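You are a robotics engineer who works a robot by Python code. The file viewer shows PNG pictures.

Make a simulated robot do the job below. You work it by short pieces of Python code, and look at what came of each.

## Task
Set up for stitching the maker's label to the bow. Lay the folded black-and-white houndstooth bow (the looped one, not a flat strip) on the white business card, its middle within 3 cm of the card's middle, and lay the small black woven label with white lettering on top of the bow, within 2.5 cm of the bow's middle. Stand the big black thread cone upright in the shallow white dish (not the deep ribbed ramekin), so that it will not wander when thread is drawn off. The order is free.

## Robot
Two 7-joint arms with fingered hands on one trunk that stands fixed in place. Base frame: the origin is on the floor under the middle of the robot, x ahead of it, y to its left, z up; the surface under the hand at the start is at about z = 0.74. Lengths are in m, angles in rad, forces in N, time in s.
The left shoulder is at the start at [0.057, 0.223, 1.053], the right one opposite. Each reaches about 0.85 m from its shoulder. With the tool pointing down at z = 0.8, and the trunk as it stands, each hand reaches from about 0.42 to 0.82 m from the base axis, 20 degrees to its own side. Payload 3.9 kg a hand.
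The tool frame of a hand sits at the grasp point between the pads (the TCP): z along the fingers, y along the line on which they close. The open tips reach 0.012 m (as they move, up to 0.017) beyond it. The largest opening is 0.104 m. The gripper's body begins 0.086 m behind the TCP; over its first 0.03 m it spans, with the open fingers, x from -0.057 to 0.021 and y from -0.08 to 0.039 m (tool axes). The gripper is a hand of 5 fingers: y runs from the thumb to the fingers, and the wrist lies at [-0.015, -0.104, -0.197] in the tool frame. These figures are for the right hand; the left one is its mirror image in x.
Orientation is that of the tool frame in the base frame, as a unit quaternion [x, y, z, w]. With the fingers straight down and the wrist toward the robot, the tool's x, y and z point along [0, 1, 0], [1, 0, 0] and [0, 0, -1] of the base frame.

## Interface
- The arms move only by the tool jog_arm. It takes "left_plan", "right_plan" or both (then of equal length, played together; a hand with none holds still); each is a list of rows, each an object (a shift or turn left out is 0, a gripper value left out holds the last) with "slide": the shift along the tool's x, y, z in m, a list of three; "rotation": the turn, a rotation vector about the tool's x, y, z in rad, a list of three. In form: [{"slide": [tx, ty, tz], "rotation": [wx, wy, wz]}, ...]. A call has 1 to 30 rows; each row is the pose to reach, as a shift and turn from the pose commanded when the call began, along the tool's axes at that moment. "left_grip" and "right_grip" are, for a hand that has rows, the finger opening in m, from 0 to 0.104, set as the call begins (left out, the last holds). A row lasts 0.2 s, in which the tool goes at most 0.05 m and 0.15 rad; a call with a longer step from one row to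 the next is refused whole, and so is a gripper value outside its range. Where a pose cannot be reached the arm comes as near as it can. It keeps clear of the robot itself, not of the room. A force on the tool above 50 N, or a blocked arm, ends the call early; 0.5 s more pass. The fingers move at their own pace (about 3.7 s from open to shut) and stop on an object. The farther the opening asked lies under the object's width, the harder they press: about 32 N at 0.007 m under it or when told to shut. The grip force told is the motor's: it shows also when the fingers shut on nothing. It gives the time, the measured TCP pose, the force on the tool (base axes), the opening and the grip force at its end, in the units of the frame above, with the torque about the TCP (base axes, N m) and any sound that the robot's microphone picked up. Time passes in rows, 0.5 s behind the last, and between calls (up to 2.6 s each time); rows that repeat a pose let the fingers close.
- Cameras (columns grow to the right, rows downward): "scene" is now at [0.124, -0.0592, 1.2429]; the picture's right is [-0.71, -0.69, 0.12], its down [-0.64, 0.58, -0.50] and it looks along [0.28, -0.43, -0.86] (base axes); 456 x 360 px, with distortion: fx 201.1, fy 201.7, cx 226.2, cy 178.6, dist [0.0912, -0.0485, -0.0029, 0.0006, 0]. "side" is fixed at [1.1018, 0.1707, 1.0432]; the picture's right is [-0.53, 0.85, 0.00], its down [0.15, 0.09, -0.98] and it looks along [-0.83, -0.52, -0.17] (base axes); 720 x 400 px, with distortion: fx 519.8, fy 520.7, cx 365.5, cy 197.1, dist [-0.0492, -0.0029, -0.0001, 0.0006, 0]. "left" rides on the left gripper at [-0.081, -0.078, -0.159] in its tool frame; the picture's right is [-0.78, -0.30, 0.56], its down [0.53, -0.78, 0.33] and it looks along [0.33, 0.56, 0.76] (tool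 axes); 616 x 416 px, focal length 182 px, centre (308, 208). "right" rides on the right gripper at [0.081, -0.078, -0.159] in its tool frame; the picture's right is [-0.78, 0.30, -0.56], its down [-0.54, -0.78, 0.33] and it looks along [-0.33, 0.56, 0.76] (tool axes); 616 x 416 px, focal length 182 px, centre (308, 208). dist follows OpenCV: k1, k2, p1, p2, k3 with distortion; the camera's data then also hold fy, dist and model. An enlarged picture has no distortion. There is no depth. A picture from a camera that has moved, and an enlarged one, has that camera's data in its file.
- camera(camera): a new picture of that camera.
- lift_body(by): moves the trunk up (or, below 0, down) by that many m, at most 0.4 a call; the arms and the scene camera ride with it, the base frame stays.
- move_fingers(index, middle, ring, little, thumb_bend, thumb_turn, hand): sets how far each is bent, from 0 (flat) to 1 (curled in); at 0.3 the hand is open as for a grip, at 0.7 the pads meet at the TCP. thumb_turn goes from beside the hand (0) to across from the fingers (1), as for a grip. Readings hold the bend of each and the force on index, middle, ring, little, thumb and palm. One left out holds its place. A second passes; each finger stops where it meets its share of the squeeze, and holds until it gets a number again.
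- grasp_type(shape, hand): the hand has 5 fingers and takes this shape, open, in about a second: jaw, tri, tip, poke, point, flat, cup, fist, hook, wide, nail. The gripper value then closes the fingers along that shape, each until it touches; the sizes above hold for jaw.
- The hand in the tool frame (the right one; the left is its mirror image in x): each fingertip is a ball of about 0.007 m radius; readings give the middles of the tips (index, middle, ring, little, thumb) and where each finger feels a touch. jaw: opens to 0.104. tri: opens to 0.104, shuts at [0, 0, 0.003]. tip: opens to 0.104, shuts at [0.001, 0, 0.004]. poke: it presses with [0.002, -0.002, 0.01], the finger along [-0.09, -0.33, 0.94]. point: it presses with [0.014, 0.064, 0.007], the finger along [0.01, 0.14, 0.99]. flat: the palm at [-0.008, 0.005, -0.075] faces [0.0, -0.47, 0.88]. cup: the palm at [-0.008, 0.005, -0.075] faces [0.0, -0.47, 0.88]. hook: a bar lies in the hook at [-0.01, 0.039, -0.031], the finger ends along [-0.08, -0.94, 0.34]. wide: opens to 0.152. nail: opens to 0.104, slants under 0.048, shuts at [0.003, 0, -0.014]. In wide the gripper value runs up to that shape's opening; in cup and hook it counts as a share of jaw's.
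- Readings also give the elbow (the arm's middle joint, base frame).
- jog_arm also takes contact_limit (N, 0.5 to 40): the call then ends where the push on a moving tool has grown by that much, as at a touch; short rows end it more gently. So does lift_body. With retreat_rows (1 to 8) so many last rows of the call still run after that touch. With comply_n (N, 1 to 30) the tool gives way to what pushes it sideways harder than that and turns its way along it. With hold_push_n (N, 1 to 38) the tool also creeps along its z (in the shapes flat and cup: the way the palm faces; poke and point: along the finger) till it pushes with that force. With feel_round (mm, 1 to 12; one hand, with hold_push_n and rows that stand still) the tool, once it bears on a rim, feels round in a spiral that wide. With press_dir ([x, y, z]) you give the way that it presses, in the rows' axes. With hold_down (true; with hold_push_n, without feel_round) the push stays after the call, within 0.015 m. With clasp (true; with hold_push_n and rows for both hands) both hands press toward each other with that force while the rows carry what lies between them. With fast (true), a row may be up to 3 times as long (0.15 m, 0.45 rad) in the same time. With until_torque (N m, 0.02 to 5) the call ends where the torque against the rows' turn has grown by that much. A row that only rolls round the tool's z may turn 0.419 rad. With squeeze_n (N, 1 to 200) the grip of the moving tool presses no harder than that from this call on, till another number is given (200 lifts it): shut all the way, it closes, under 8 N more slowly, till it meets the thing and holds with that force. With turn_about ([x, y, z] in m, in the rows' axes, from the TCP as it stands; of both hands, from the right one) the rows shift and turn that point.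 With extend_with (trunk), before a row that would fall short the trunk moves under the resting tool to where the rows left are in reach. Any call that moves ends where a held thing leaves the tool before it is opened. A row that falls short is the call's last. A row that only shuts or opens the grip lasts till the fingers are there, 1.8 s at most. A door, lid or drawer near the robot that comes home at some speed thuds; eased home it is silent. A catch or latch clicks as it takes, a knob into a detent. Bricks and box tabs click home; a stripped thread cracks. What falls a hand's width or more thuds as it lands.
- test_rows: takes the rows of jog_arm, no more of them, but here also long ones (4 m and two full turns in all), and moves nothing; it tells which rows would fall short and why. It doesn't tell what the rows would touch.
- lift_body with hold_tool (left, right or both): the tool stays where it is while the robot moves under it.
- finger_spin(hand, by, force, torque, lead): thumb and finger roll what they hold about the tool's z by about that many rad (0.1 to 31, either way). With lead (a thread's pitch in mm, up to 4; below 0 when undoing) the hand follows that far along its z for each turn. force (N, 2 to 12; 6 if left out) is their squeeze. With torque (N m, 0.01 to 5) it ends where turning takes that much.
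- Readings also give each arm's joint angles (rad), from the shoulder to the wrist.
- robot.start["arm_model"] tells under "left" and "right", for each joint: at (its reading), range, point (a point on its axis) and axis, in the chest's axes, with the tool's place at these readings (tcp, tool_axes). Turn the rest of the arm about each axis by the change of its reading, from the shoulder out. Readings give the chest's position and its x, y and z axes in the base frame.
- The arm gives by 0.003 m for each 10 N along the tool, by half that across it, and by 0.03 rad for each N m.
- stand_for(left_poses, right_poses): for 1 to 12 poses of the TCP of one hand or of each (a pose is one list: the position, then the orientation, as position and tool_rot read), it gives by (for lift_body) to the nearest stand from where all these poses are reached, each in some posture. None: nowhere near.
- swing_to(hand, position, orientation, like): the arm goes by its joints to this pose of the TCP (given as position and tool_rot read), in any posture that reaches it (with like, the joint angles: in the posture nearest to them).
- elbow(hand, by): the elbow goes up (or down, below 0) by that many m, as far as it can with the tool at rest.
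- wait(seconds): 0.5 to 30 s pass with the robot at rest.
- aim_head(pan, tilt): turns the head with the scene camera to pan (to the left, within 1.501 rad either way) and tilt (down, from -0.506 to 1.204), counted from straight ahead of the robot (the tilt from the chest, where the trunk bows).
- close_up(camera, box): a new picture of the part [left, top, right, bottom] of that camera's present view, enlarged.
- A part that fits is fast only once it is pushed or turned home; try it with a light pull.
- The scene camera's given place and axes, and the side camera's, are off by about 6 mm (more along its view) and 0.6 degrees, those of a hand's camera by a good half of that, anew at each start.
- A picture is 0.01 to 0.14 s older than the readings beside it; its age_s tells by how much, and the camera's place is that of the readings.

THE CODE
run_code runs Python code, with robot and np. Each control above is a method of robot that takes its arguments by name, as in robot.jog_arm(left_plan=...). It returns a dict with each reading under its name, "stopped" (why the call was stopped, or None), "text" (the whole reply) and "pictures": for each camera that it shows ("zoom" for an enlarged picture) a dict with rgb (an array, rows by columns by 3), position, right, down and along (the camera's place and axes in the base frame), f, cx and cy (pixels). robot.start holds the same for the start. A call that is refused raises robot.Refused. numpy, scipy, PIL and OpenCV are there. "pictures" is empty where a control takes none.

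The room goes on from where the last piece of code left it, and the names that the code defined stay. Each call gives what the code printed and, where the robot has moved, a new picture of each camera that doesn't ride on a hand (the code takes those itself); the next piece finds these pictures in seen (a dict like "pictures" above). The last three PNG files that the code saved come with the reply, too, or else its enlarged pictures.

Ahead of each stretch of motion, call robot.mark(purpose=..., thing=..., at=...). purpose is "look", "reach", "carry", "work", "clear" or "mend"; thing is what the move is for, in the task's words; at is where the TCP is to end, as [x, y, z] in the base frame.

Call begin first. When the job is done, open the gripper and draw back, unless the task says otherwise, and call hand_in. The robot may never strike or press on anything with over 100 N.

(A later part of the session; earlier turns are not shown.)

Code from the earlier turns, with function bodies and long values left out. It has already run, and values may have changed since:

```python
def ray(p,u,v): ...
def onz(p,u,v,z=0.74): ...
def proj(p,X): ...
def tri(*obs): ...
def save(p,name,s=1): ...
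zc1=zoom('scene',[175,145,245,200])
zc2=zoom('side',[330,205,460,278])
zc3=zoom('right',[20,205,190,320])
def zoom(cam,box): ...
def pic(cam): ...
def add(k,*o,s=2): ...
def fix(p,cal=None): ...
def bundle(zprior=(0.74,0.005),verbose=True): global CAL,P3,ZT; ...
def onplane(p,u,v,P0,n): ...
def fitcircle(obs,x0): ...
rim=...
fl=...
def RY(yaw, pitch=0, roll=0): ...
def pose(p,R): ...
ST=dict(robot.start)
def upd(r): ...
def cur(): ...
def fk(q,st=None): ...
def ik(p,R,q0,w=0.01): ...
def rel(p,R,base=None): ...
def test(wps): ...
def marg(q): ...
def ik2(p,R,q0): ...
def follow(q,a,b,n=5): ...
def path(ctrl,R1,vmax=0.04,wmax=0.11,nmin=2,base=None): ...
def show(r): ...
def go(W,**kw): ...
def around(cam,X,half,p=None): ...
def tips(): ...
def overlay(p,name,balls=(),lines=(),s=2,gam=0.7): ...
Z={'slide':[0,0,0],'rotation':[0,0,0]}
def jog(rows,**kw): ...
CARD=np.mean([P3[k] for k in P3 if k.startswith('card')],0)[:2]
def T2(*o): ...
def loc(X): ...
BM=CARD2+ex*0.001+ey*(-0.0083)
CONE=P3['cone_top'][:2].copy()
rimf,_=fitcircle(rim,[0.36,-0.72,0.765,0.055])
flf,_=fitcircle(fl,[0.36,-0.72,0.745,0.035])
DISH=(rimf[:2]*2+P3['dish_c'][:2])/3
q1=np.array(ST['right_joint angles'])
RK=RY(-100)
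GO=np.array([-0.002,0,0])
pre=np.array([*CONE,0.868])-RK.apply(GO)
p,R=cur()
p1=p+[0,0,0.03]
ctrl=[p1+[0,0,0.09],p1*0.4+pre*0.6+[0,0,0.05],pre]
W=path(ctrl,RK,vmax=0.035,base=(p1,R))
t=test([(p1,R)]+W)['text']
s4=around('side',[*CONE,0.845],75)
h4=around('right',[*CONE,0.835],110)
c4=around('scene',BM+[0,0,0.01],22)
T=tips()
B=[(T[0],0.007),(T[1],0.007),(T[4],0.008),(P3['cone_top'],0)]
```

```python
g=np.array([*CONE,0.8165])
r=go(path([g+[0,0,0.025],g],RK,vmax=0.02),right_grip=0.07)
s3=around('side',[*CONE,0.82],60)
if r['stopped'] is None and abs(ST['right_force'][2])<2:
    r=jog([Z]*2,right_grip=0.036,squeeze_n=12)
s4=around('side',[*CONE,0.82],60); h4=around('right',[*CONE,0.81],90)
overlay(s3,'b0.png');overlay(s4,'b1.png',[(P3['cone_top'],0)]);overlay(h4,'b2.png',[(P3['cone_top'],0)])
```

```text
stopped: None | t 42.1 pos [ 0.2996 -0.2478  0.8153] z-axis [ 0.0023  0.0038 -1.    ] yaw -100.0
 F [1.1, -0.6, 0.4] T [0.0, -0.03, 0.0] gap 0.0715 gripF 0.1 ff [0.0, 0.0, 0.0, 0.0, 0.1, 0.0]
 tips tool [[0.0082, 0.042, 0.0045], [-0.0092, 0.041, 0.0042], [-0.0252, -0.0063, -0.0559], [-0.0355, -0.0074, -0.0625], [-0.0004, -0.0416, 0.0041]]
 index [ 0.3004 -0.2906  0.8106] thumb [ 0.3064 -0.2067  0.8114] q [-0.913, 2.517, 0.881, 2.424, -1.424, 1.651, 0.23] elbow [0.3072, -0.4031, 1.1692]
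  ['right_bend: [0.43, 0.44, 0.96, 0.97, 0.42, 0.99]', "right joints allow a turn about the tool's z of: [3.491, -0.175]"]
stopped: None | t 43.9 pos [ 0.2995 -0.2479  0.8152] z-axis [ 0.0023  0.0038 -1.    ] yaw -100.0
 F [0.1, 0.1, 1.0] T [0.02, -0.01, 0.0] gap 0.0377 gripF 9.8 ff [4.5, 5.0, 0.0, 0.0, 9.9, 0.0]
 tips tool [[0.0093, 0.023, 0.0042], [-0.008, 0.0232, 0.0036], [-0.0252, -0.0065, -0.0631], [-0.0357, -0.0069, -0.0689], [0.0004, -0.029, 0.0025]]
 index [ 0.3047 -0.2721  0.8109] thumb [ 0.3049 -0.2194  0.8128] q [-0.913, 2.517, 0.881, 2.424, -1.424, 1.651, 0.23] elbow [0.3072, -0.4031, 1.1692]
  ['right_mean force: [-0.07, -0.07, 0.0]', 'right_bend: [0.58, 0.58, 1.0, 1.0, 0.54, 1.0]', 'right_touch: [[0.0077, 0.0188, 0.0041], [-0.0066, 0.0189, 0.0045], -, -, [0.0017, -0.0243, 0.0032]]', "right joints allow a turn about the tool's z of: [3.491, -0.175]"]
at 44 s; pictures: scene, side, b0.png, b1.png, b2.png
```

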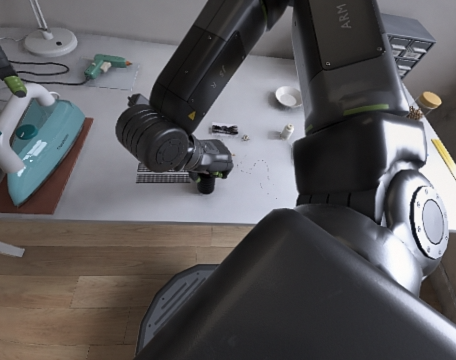

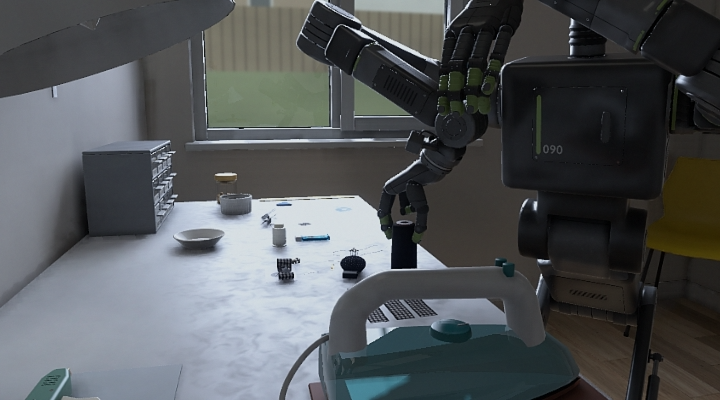

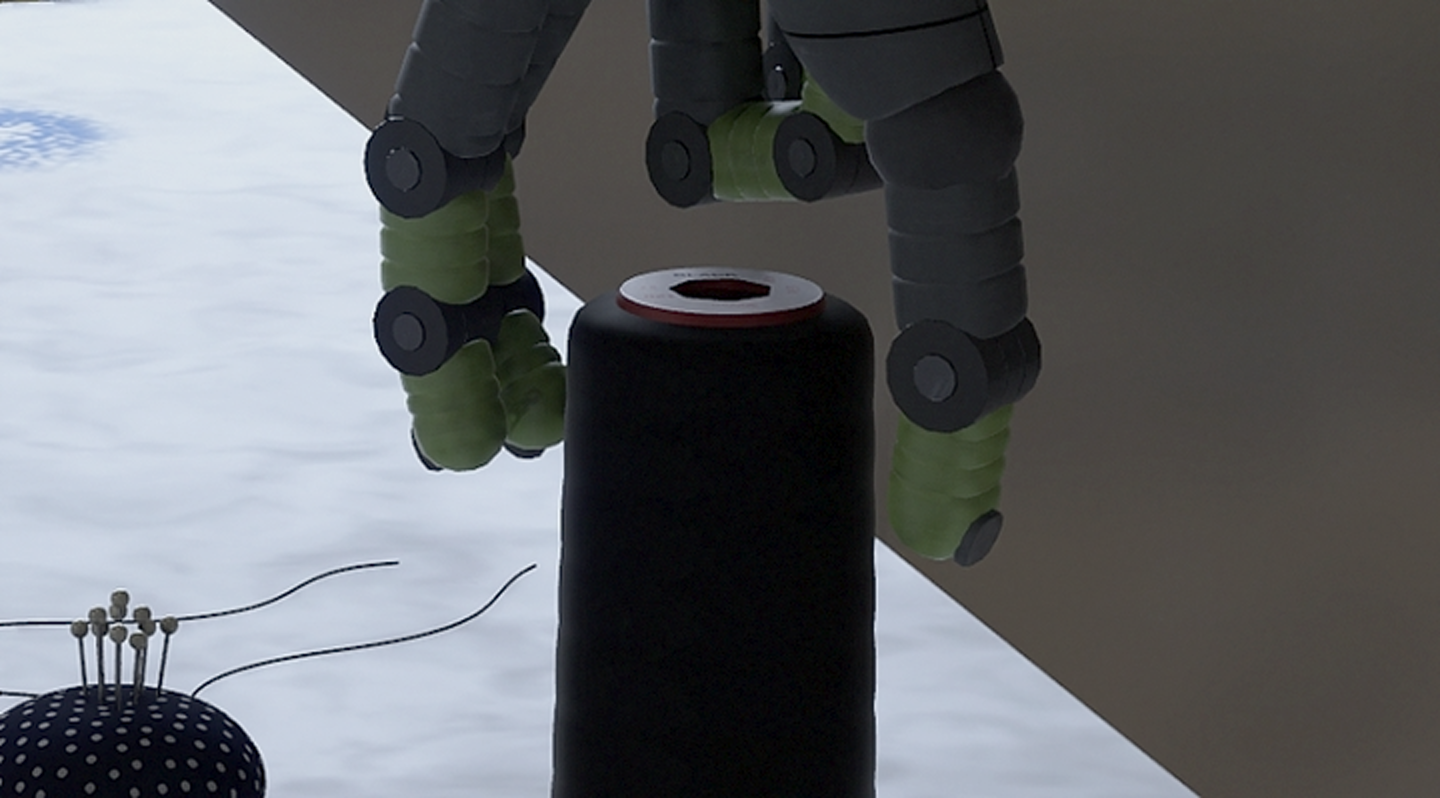

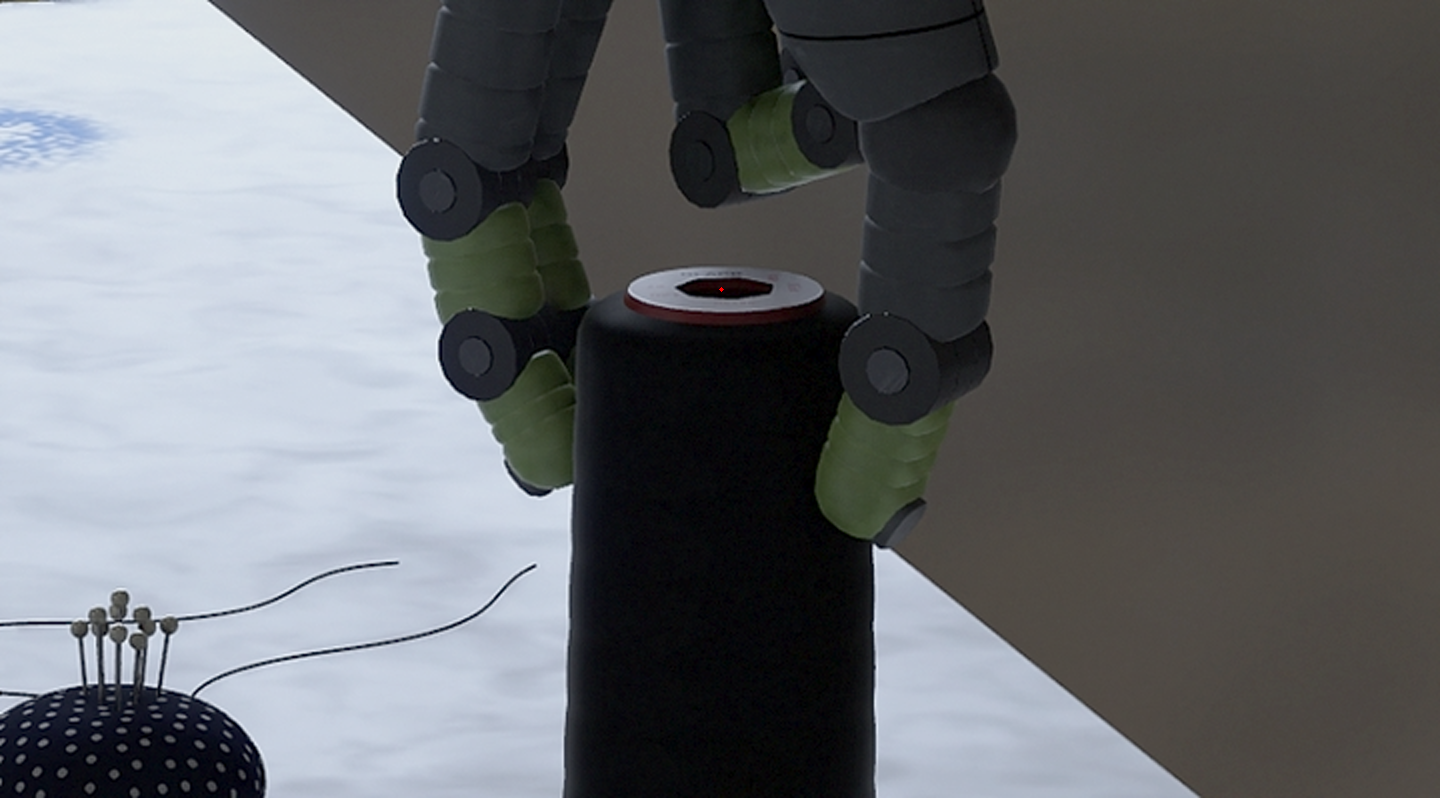

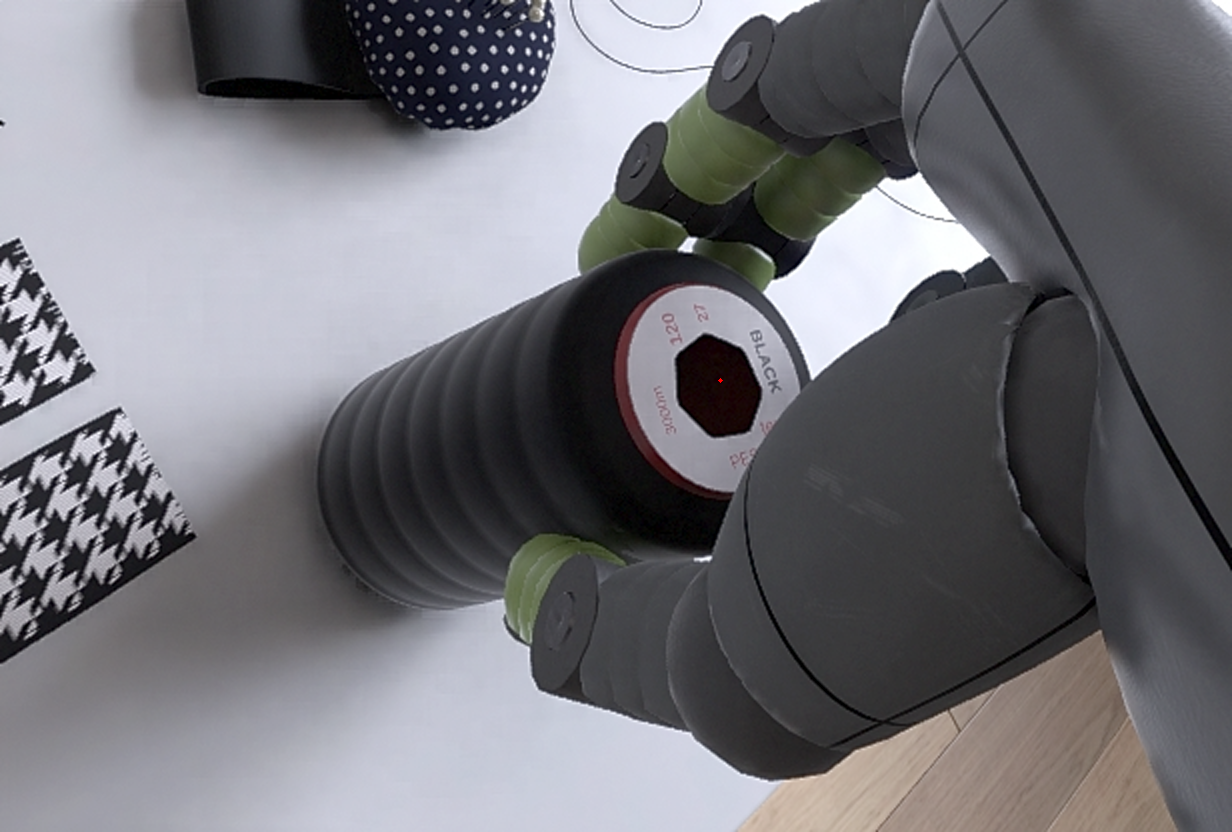

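```python
PIN,e=T2((zc1,657,150),(zc2,268,472),(zc3,992,470));print('pins',PIN,e)
RD=RY(-72); CO=np.array([0.0005,-0.0015,0])
p,R=cur()
above=np.array([*DISH,0.850])-RD.apply(CO)
ctrl=[p+[0,0,0.10],p+[0,0,0.13],p*0.5+above*0.5+[0,0,0.07],above+[0,0,0.06],above]
W=path(ctrl,RD,vmax=0.035)
t=test(W)['text'];print(len(W),t)
for w in W: print(w[0].round(3),'base',round(w[0][2]-0.076,3),'to pins',round(np.linalg.norm(w[0][:2]-PIN[:2]),3))
ok=all(w[0][2]-0.076>PIN[2]+0.02 for w in W if np.linalg.norm(w[0][:2]-PIN[:2])<0.065)
robot.mark(purpose='carry',thing='big black thread cone',at=[float(above[0]),float(above[1]),0.823])
if ok and t.startswith('every'): r=go(W)
s4=around('side',[*DISH,0.81],80); h4=around('right',[*DISH,0.78],90); c4=around('scene',[*DISH,0.79],38)
circ=lambda c,z,r:[[c[0]+r*np.cos(a),c[1]+r*np.sin(a),z] for a in np.linspace(0,2*np.pi,60)]
Ls=[circ(DISH,rimf[2],rimf[3]),circ(DISH,flf[2],flf[3]),[[*DISH,0.74],[*DISH,0.88]]]
overlay(c4,'b0.png',lines=Ls);overlay(s4,'b1.png',lines=Ls);overlay(h4,'b2.png',lines=Ls)
```

```text
pins [ 0.3225 -0.3395  0.7806] [0.0011462917053491198, 0.0007636630629617184, 0.001185329007515072]
24 every row is in reach
right fingertips at the last pose, as now bent (base frame): [[0.376, -0.739, 0.846], [0.36, -0.744, 0.847], [0.334, -0.721, 0.914], [0.324, -0.724, 0.919], [0.351, -0.692, 0.848]]
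[ 0.3   -0.248  0.818] base 0.742 to pins 0.094
[ 0.3   -0.248  0.826] base 0.75 to pins 0.094
[ 0.3   -0.248  0.839] base 0.763 to pins 0.094
[ 0.3   -0.25   0.857] base 0.781 to pins 0.093
[ 0.301 -0.256  0.877] base 0.801 to pins 0.087
[ 0.303 -0.272  0.895] base 0.819 to pins 0.071
[ 0.306 -0.296  0.907] base 0.831 to pins 0.046
[ 0.31  -0.326  0.912] base 0.836 to pins 0.019
[ 0.314 -0.357  0.915] base 0.839 to pins 0.02
[ 0.318 -0.39   0.915] base 0.839 to pins 0.051
[ 0.323 -0.424  0.914] base 0.838 to pins 0.085
[ 0.327 -0.459  0.912] base 0.836 to pins 0.119
[ 0.332 -0.493  0.91 ] base 0.834 to pins 0.154
[ 0.336 -0.527  0.907] base 0.831 to pins 0.188
[ 0.341 -0.56   0.903] base 0.827 to pins 0.221
[ 0.345 -0.591  0.899] base 0.823 to pins 0.253
[ 0.349 -0.621  0.895] base 0.819 to pins 0.283
[ 0.352 -0.648  0.89 ] base 0.814 to pins 0.31
[ 0.356 -0.672  0.884] base 0.808 to pins 0.334
[ 0.358 -0.691  0.877] base 0.801 to pins 0.354
[ 0.36  -0.707  0.869] base 0.793 to pins 0.369
[ 0.361 -0.716  0.86 ] base 0.784 to pins 0.379
[ 0.362 -0.719  0.853] base 0.777 to pins 0.382
[ 0.362 -0.719  0.85 ] base 0.774 to pins 0.382
stopped: None | t 49.2 pos [ 0.3601 -0.7193  0.8505] z-axis [-0.0059 -0.0009 -1.    ] yaw -72.6
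 F [-0.4, 0.6, -1.5] T [0.01, -0.01, 0.01] gap 0.0375 gripF 6.2 ff [2.5, 2.9, 0.1, 0.0, 5.2, 0.0]
 tips tool [[0.0093, 0.023, 0.0042], [-0.0088, 0.0236, 0.0046], [-0.0254, -0.0033, -0.0638], [-0.0374, -0.0062, -0.0692], [0.0003, -0.0308, 0.0029]]
 index [ 0.3758 -0.7385  0.8462] thumb [ 0.3512 -0.6898  0.8476] q [0.522, 1.895, -0.73, 1.569, -1.922, 0.99, -1.796] elbow [0.0369, -0.5367, 1.1445]
  ['right_bend: [0.58, 0.58, 1.0, 1.0, 0.55, 1.0]', 'right_touch: [[0.0064, 0.0173, 0.0042], [-0.0067, 0.019, 0.0041], -, -, [0.0015, -0.0247, 0.003]]', "right joints allow a turn about the tool's z of: [1.047, -0.698]"]
at 49 s; pictures: scene, side, b0.png, b1.png, b2.png
```

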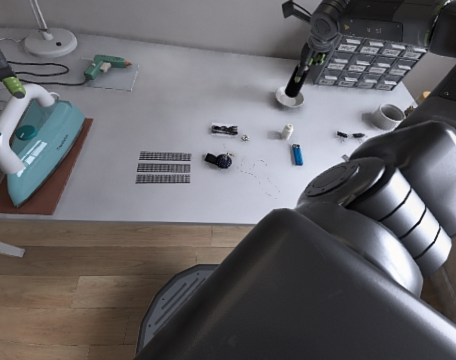

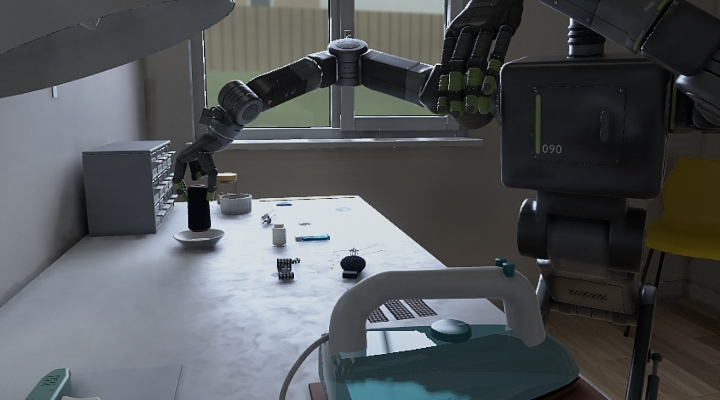

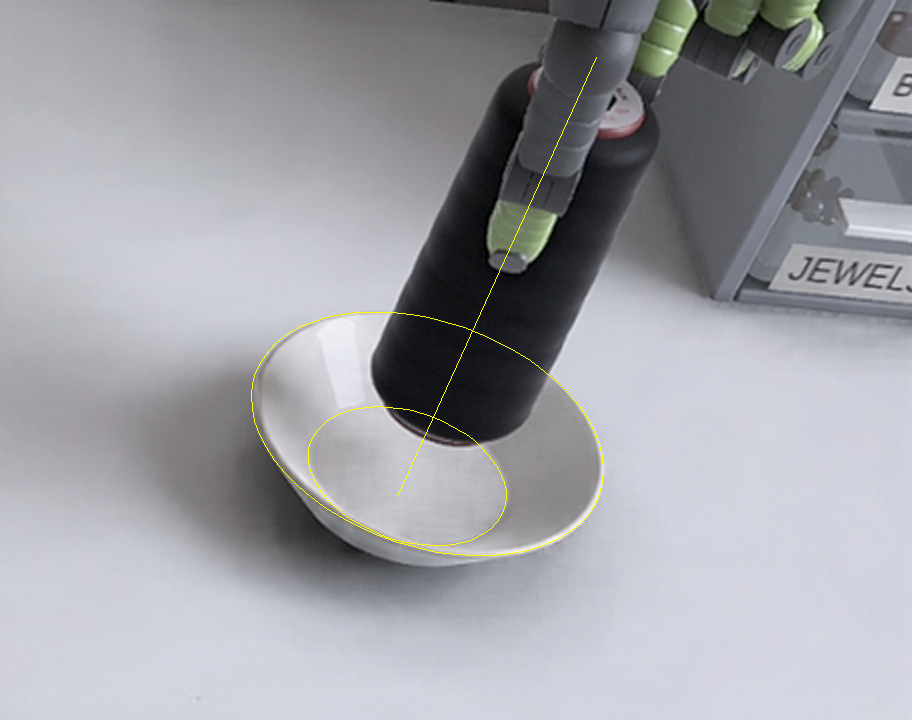

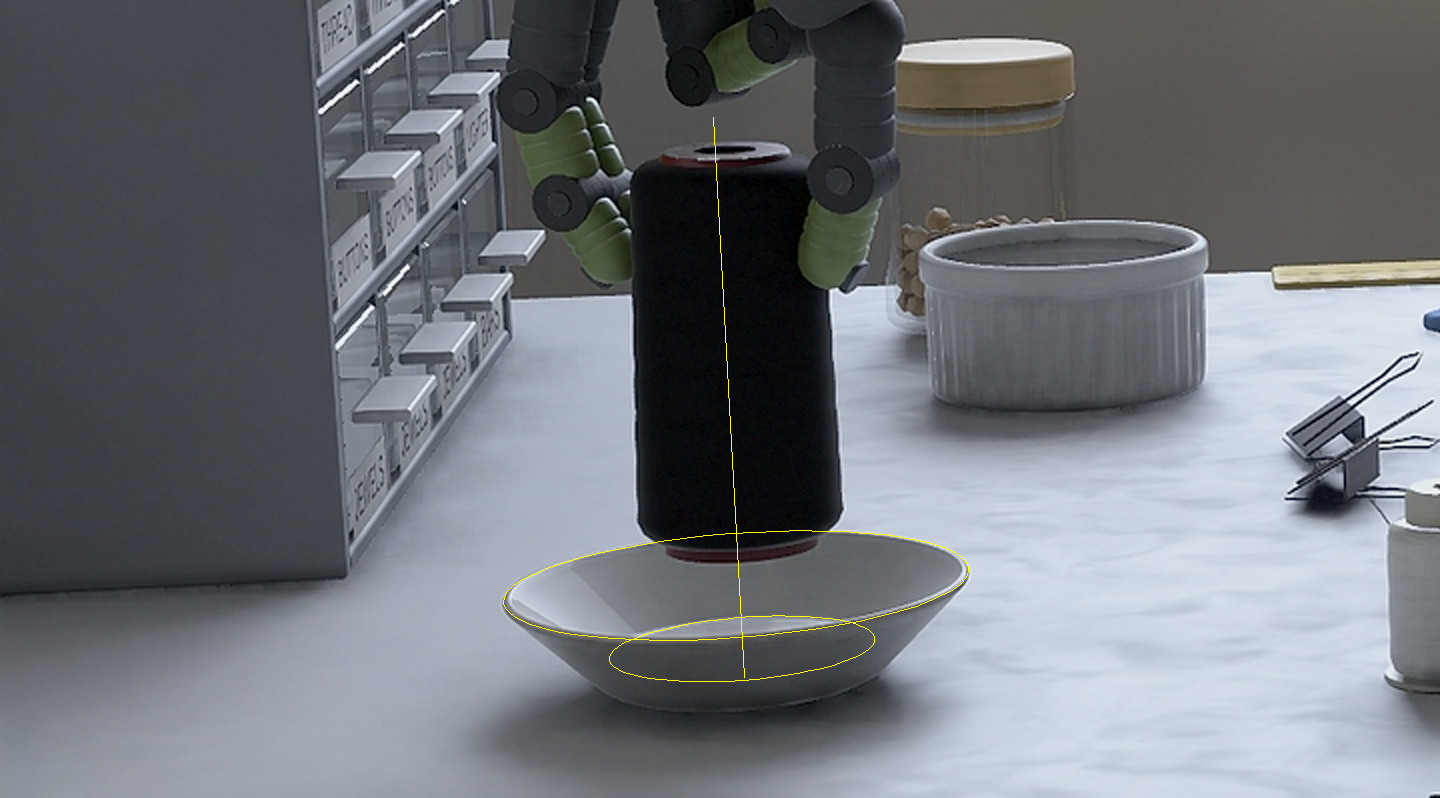

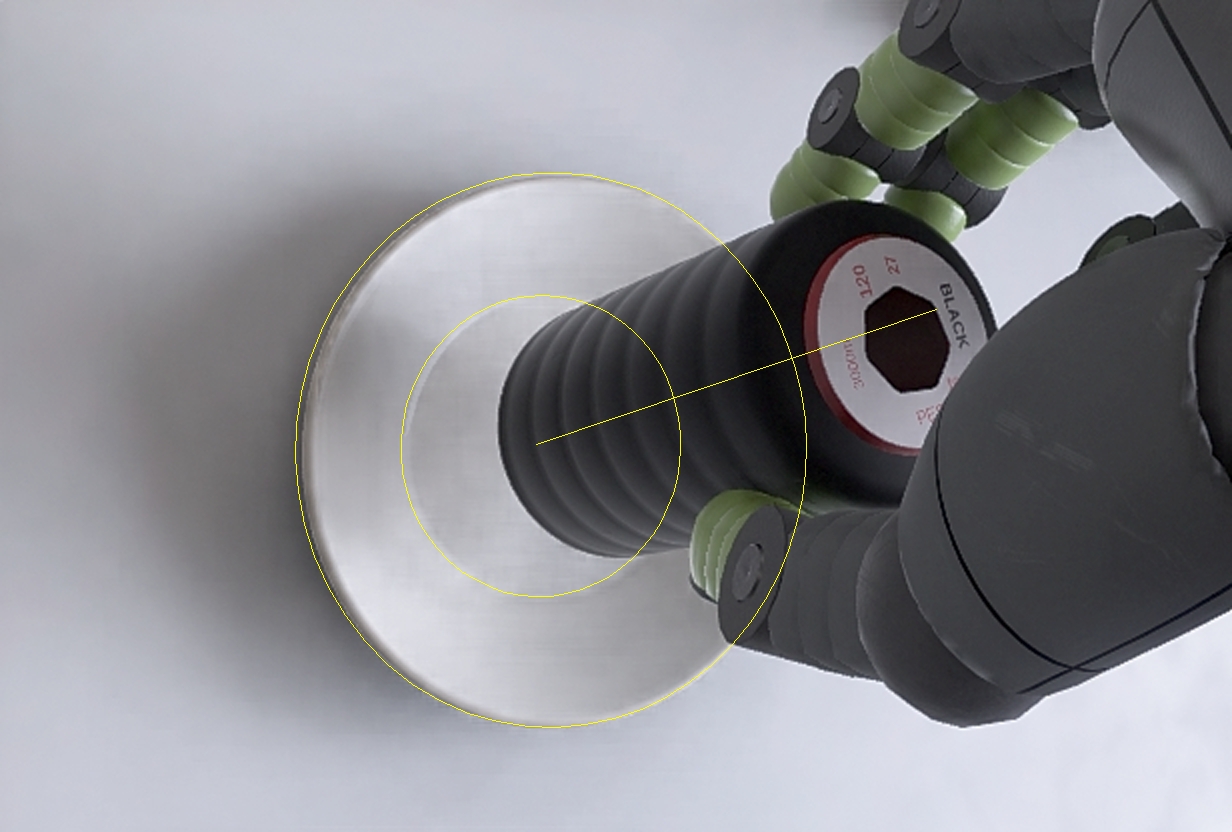

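```python
p,R=cur()
ds=[0.005,0.010,0.015,0.019,0.022,0.024,0.026,0.0275,0.029,0.0305,0.032]
rows=[{'slide':[float(v) for v in R.inv().apply([0.0015*min(1,d/0.015),0.0005*min(1,d/0.015),-d])]} for d in ds]
r=jog(rows,contact_limit=2.0)
s4=around('side',[*DISH,0.80],70); h4=around('right',[*DISH,0.78],90); c4=around('scene',[*DISH,0.78],34)
overlay(c4,'b0.png',lines=Ls);overlay(s4,'b1.png',lines=Ls);overlay(h4,'b2.png',lines=Ls)
```

```text
stopped: stopped in row 10 (right hand): the force on the tool changed by as much as was asked; the commanded pose now lies on the row's line, as far along as the tool got | t 51.6 pos [ 0.3619 -0.7192  0.8244] z-axis [-0.0062  0.001  -1.    ] yaw -72.2
 F [0.3, -0.6, 0.2] T [-0.02, -0.02, 0.02] gap 0.037 gripF 4.9 ff [2.5, 2.7, 0.1, 0.0, 5.0, 0.0]
 tips tool [[0.0093, 0.023, 0.0042], [-0.0088, 0.0236, 0.0046], [-0.0256, -0.0051, -0.0645], [-0.0374, -0.0062, -0.0692], [0.0003, -0.0308, 0.0029]]
 index [ 0.3778 -0.7382  0.8201] thumb [ 0.3527 -0.6898  0.8216] q [0.499, 1.855, -0.75, 1.56, -1.969, 0.953, -1.759] elbow [0.0457, -0.5413, 1.1321]
  ['right_bend: [0.58, 0.58, 1.0, 1.0, 0.55, 1.0]', 'right_touch: [[0.0078, 0.0179, 0.0044], [-0.007, 0.0183, 0.0037], -, -, [0.0014, -0.0247, 0.0029]]', "right joints allow a turn about the tool's z of: [1.745, -0.524]", "stopped in row 10 (right hand): the force on the tool changed by as much as was asked; the commanded pose now lies on the row's line, as far along as the tool got"]
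at 52 s; pictures: scene, side, b0.png, b1.png, b2.png
```

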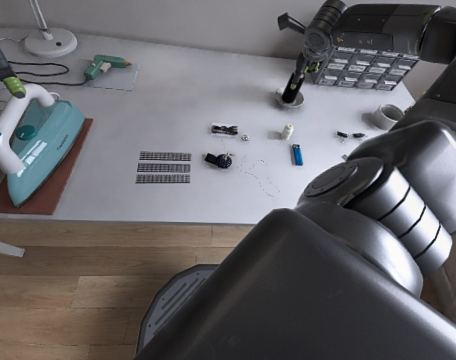

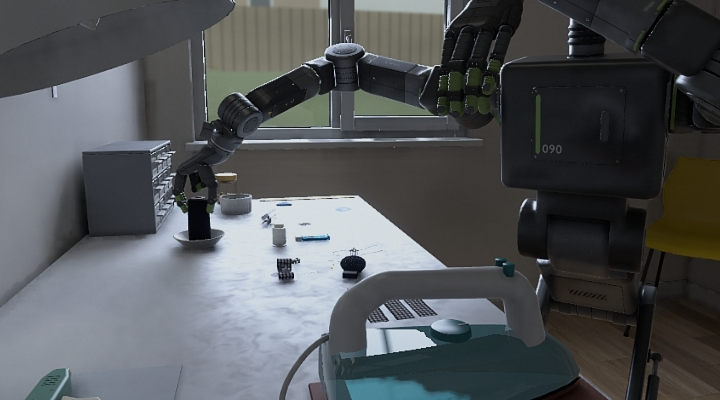

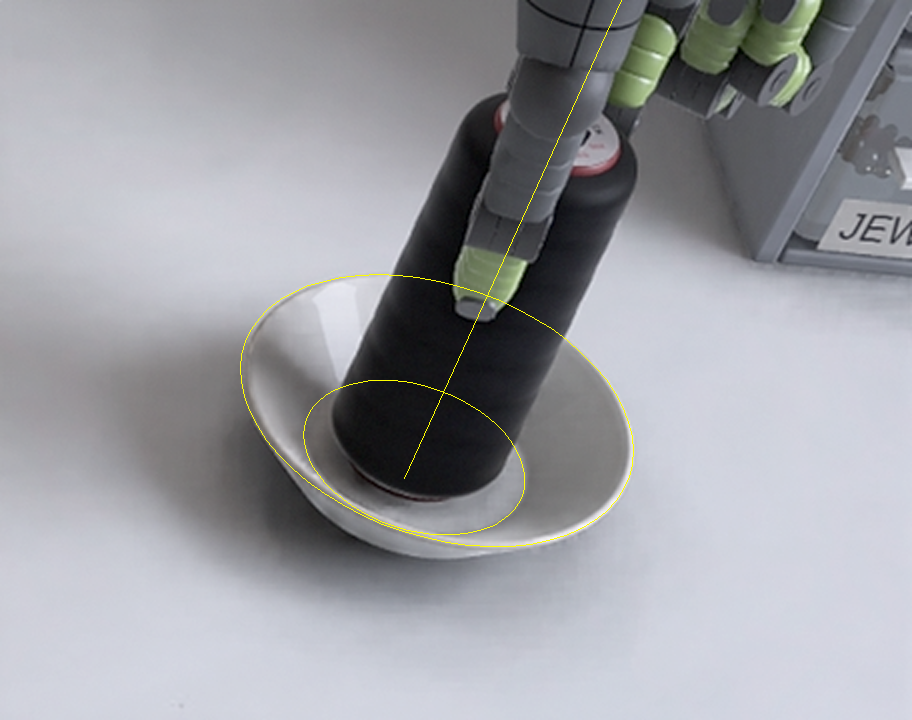

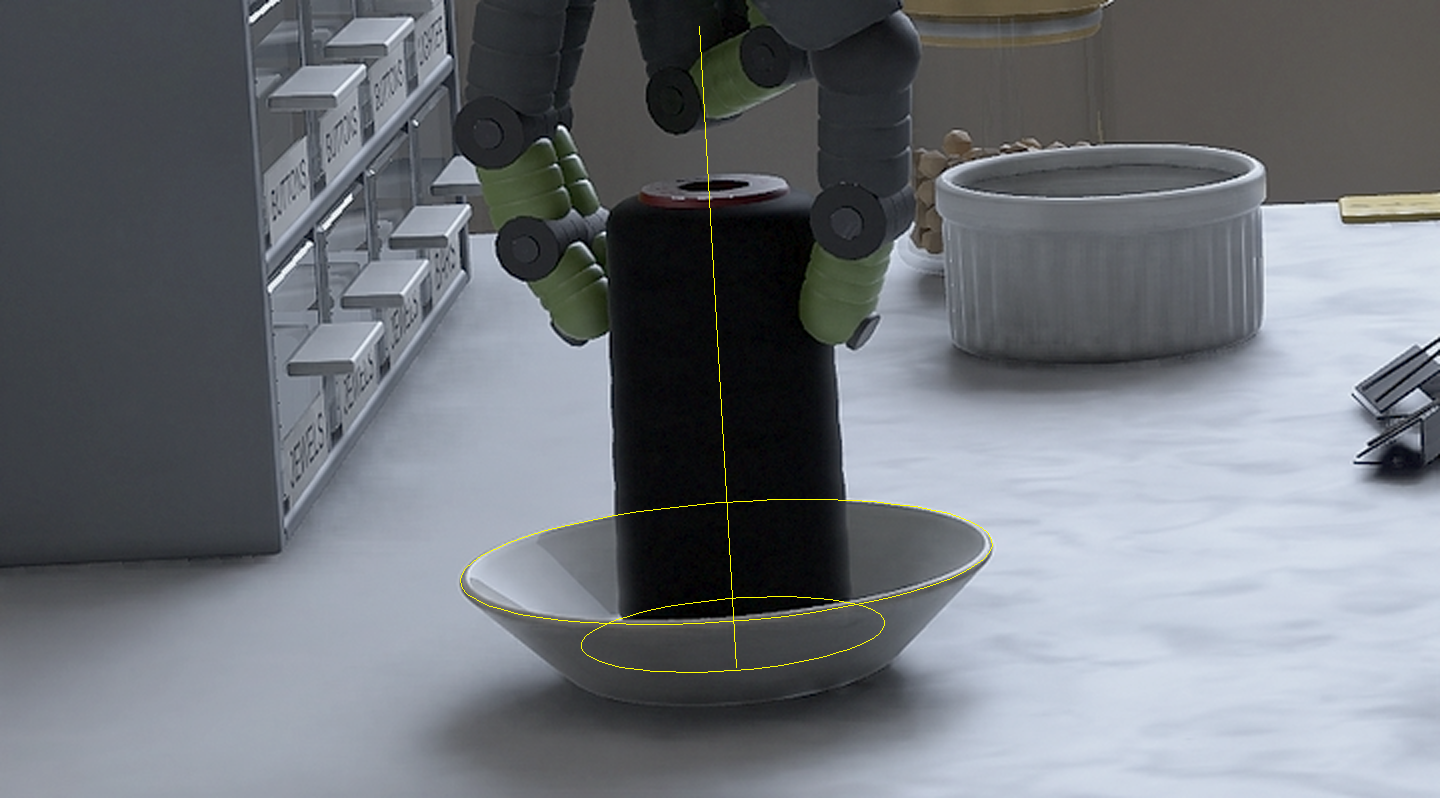

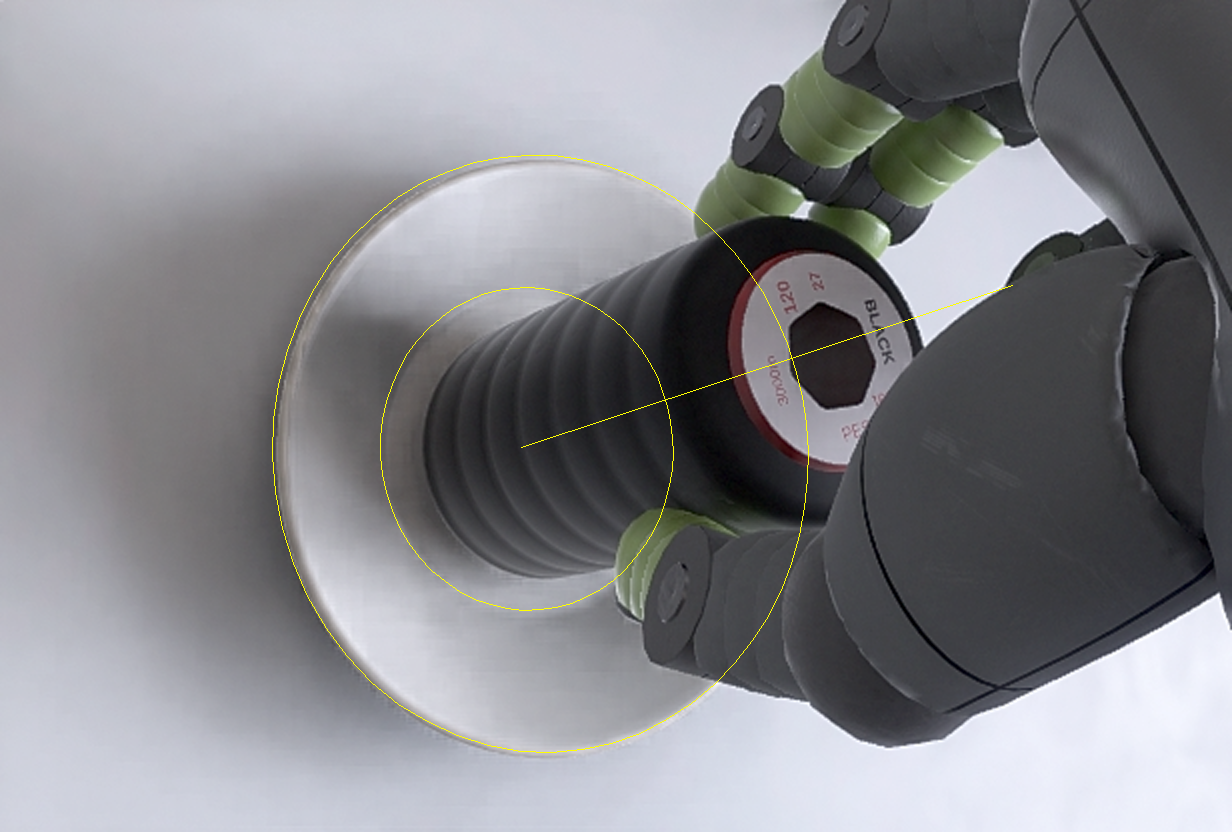

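```python
p,R=cur(); end=p+[0.0,0.05,0.15]
robot.mark(purpose='clear',thing='big black thread cone',at=[float(v) for v in end])
r=jog([Z],right_grip=0.08)
p,R=cur()
W=path([p+[0,0,0.08],p+[0,0,0.12],end],R,vmax=0.035)
t=test(W)['text'];print(t.split('\n')[0])
if t.startswith('every') and ST['right_finger_gap']>0.07: r=go(W,right_grip=0.1)
f1=around('side',[*(DISH*0.45+BM[:2]*0.55),0.785],85); f2=around('scene',BM+[0,0,0.01],22); f3=around('right',BM+[0,0,0.01],70)
f4=around('side',BM+[0,0,0.012],25); f5=around('scene',[*DISH,0.79],34)
overlay(f1,'b0.png');overlay(f2,'b1.png');overlay(f5,'b2.png')
```

```text
stopped: None | t 53.4 pos [ 0.3619 -0.7192  0.8244] z-axis [-0.0062  0.001  -1.    ] yaw -72.2
 F [0.3, 0.0, -0.2] T [-0.01, 0.03, -0.02] gap 0.0813 gripF 0.0 ff [0.0, 0.0, 0.0, 0.0, 0.1, 0.1]
 tips tool [[0.0093, 0.0458, 0.0033], [-0.0094, 0.046, 0.0039], [-0.0245, -0.0065, -0.0554], [-0.0359, -0.008, -0.0619], [0.0, -0.0486, 0.0032]]
 index [ 0.3848 -0.7599  0.8209] thumb [ 0.347  -0.6729  0.8213] q [0.499, 1.857, -0.752, 1.56, -1.969, 0.953, -1.758] elbow [0.0413, -0.5416, 1.1305]
  ['right_mean force: [0.18, 0.01, 0.26]', 'right_bend: [0.4, 0.39, 0.95, 0.97, 0.38, 0.99]', "right joints allow a turn about the tool's z of: [1.745, -0.524]"]
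every row is in reach
stopped: None | t 55.4 pos [ 0.3609 -0.6681  0.9753] z-axis [-0.0062  0.001  -1.    ] yaw -72.2
 F [-0.4, 0.1, 1.1] T [0.0, 0.02, 0.01] gap 0.0957 gripF 0.1 ff [0.0, 0.1, 0.0, 0.0, 0.0, 0.0]
 tips tool [[0.0073, 0.0574, 0.0034], [-0.0086, 0.0567, 0.0046], [-0.0249, -0.0075, -0.0551], [-0.0359, -0.008, -0.0619], [0.0004, -0.0579, 0.0024]]
 index [ 0.3854 -0.7205  0.9717] thumb [ 0.3435 -0.6129  0.9731] q [0.55, 2.061, -0.487, 1.684, -1.747, 1.239, -1.868] elbow [0.0188, -0.5169, 1.1947]
  ['right_bend: [0.33, 0.32, 0.95, 0.96, 0.33, 0.97]', "right joints allow a turn about the tool's z of: [1.92, -0.698]"]
at 55 s; pictures: scene, side, b0.png, b1.png, b2.png
```

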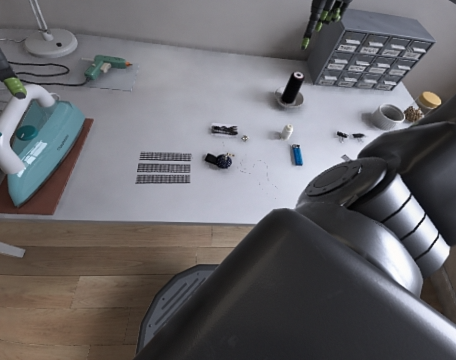

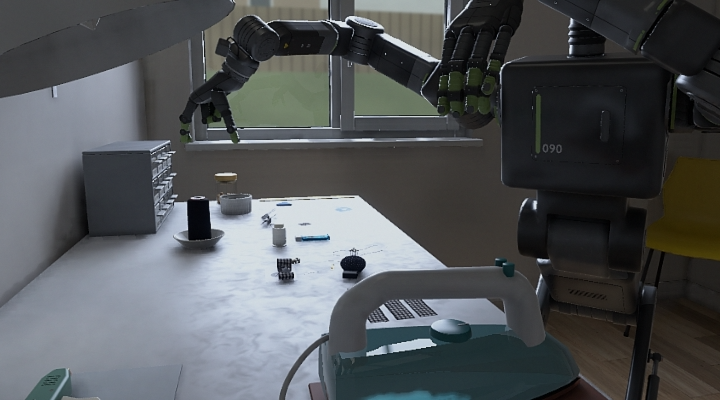

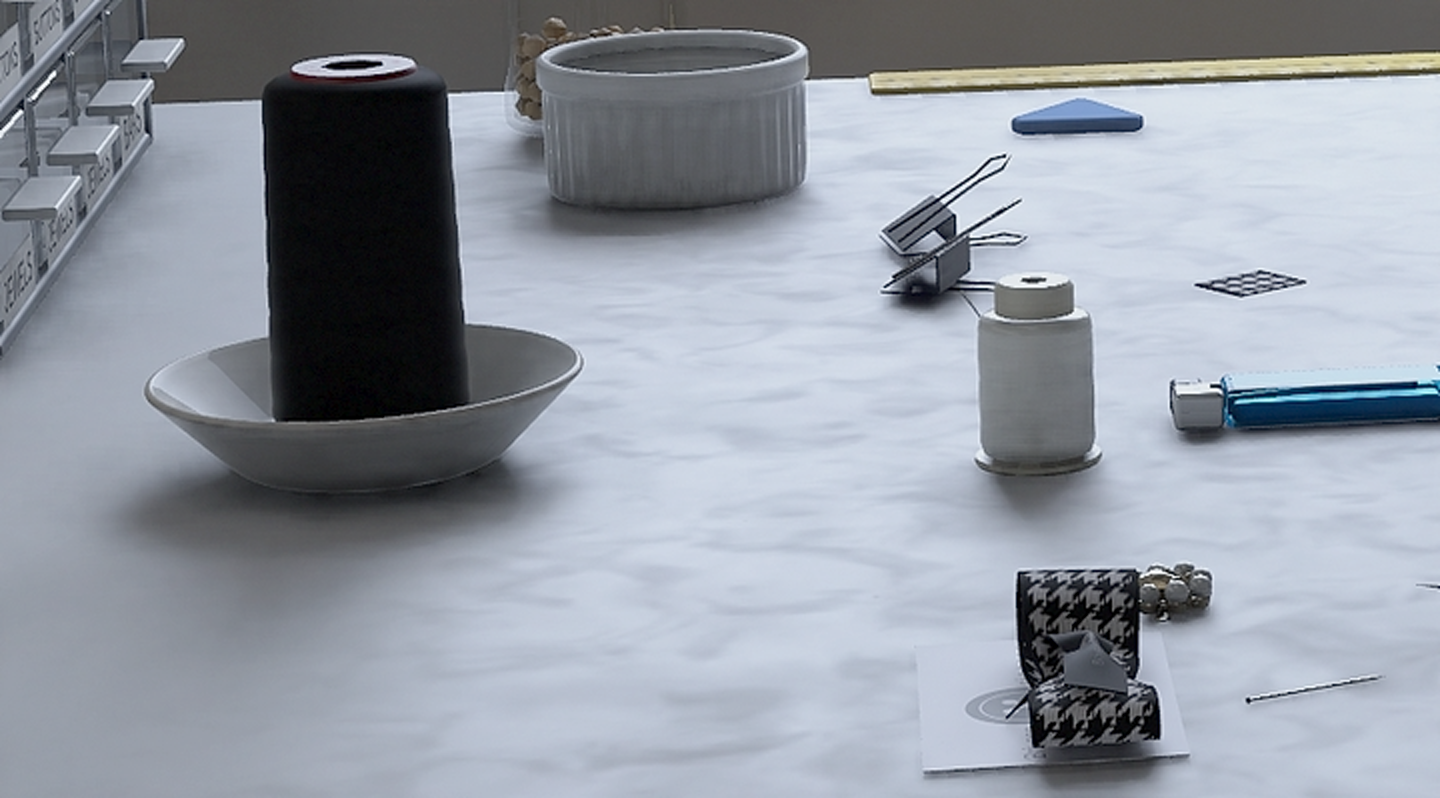

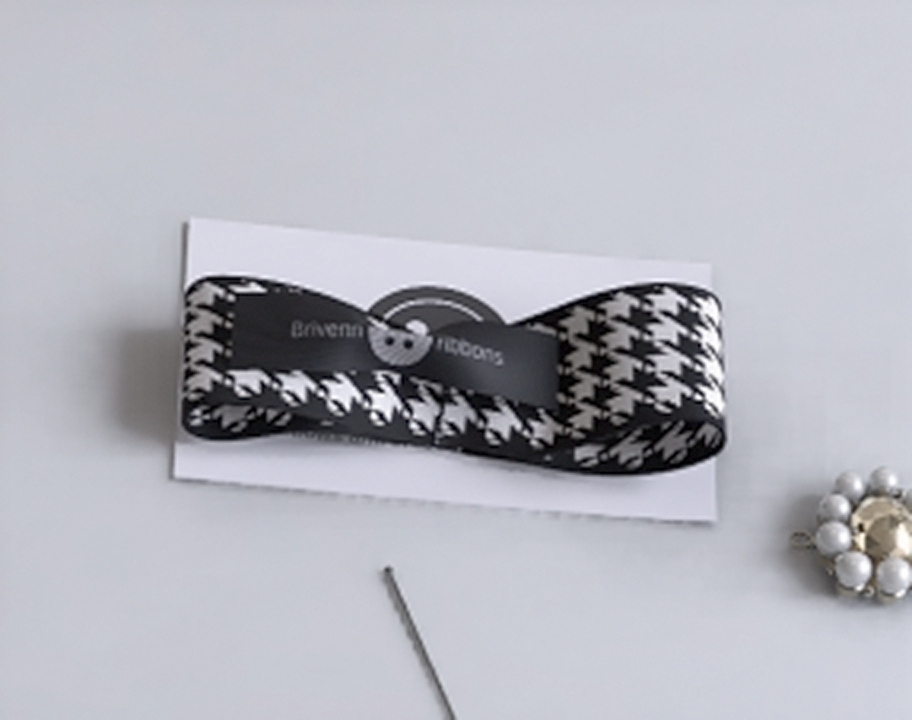

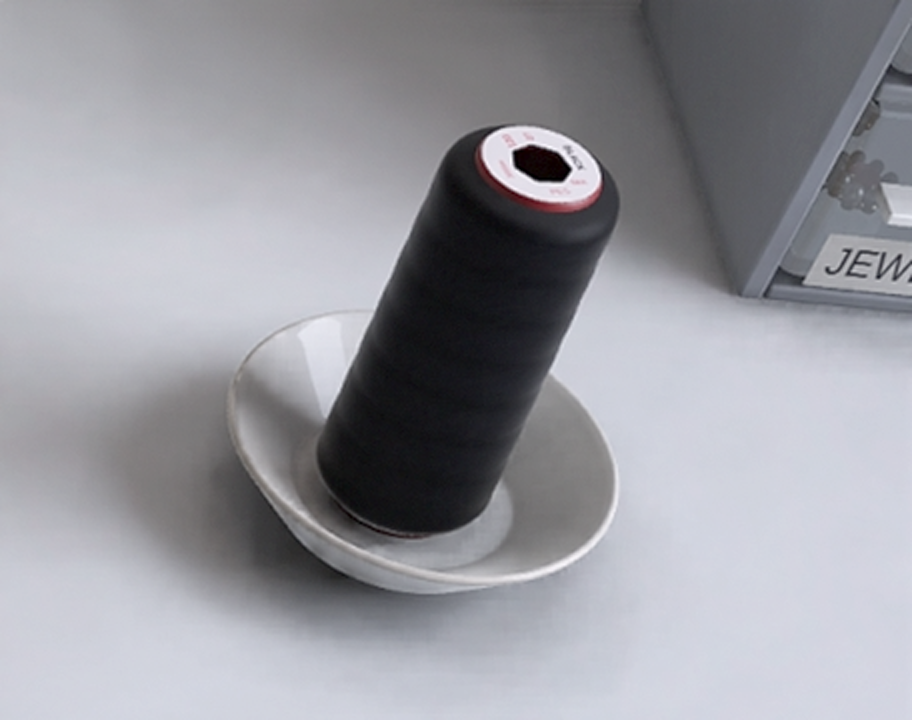

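```python
q=fix(f2)
cardm=np.mean([onz(q,u/2,v/2,ZT+0.0008) for u,v in [(191,217),(711,263),(717,521),(174,477)]],0)
bowm=np.mean([onz(q,u/2,v/2,ZT+0.011) for u,v in [(186,290),(183,412),(722,305),(727,430)]],0)
labm=np.mean([onz(q,u/2,v/2,ZT+0.014) for u,v in [(235,293),(232,368),(557,335),(557,405)]],0)
print('bow-card',np.linalg.norm((bowm-cardm)[:2]),'label-bow',np.linalg.norm((labm-bowm)[:2]),'card moved',np.linalg.norm(cardm[:2]-CARD))
X,e=T2((f1,354,65),(f5,541,163));print('cone top',X,e,'off dish axis',np.linalg.norm(X[:2]-DISH))
```

```text
bow-card 0.00791202660139444 label-bow 0.01008800033766186 card moved 0.010528792367167292
cone top [ 0.3627 -0.7151  0.846 ] [0.000156507224898295, 0.00015650722489858406] off dish axis 0.002656625822021357
at 55 s; pictures: none, as the robot has not moved
```

Request:
hand_in()

```text
Handed in.
```

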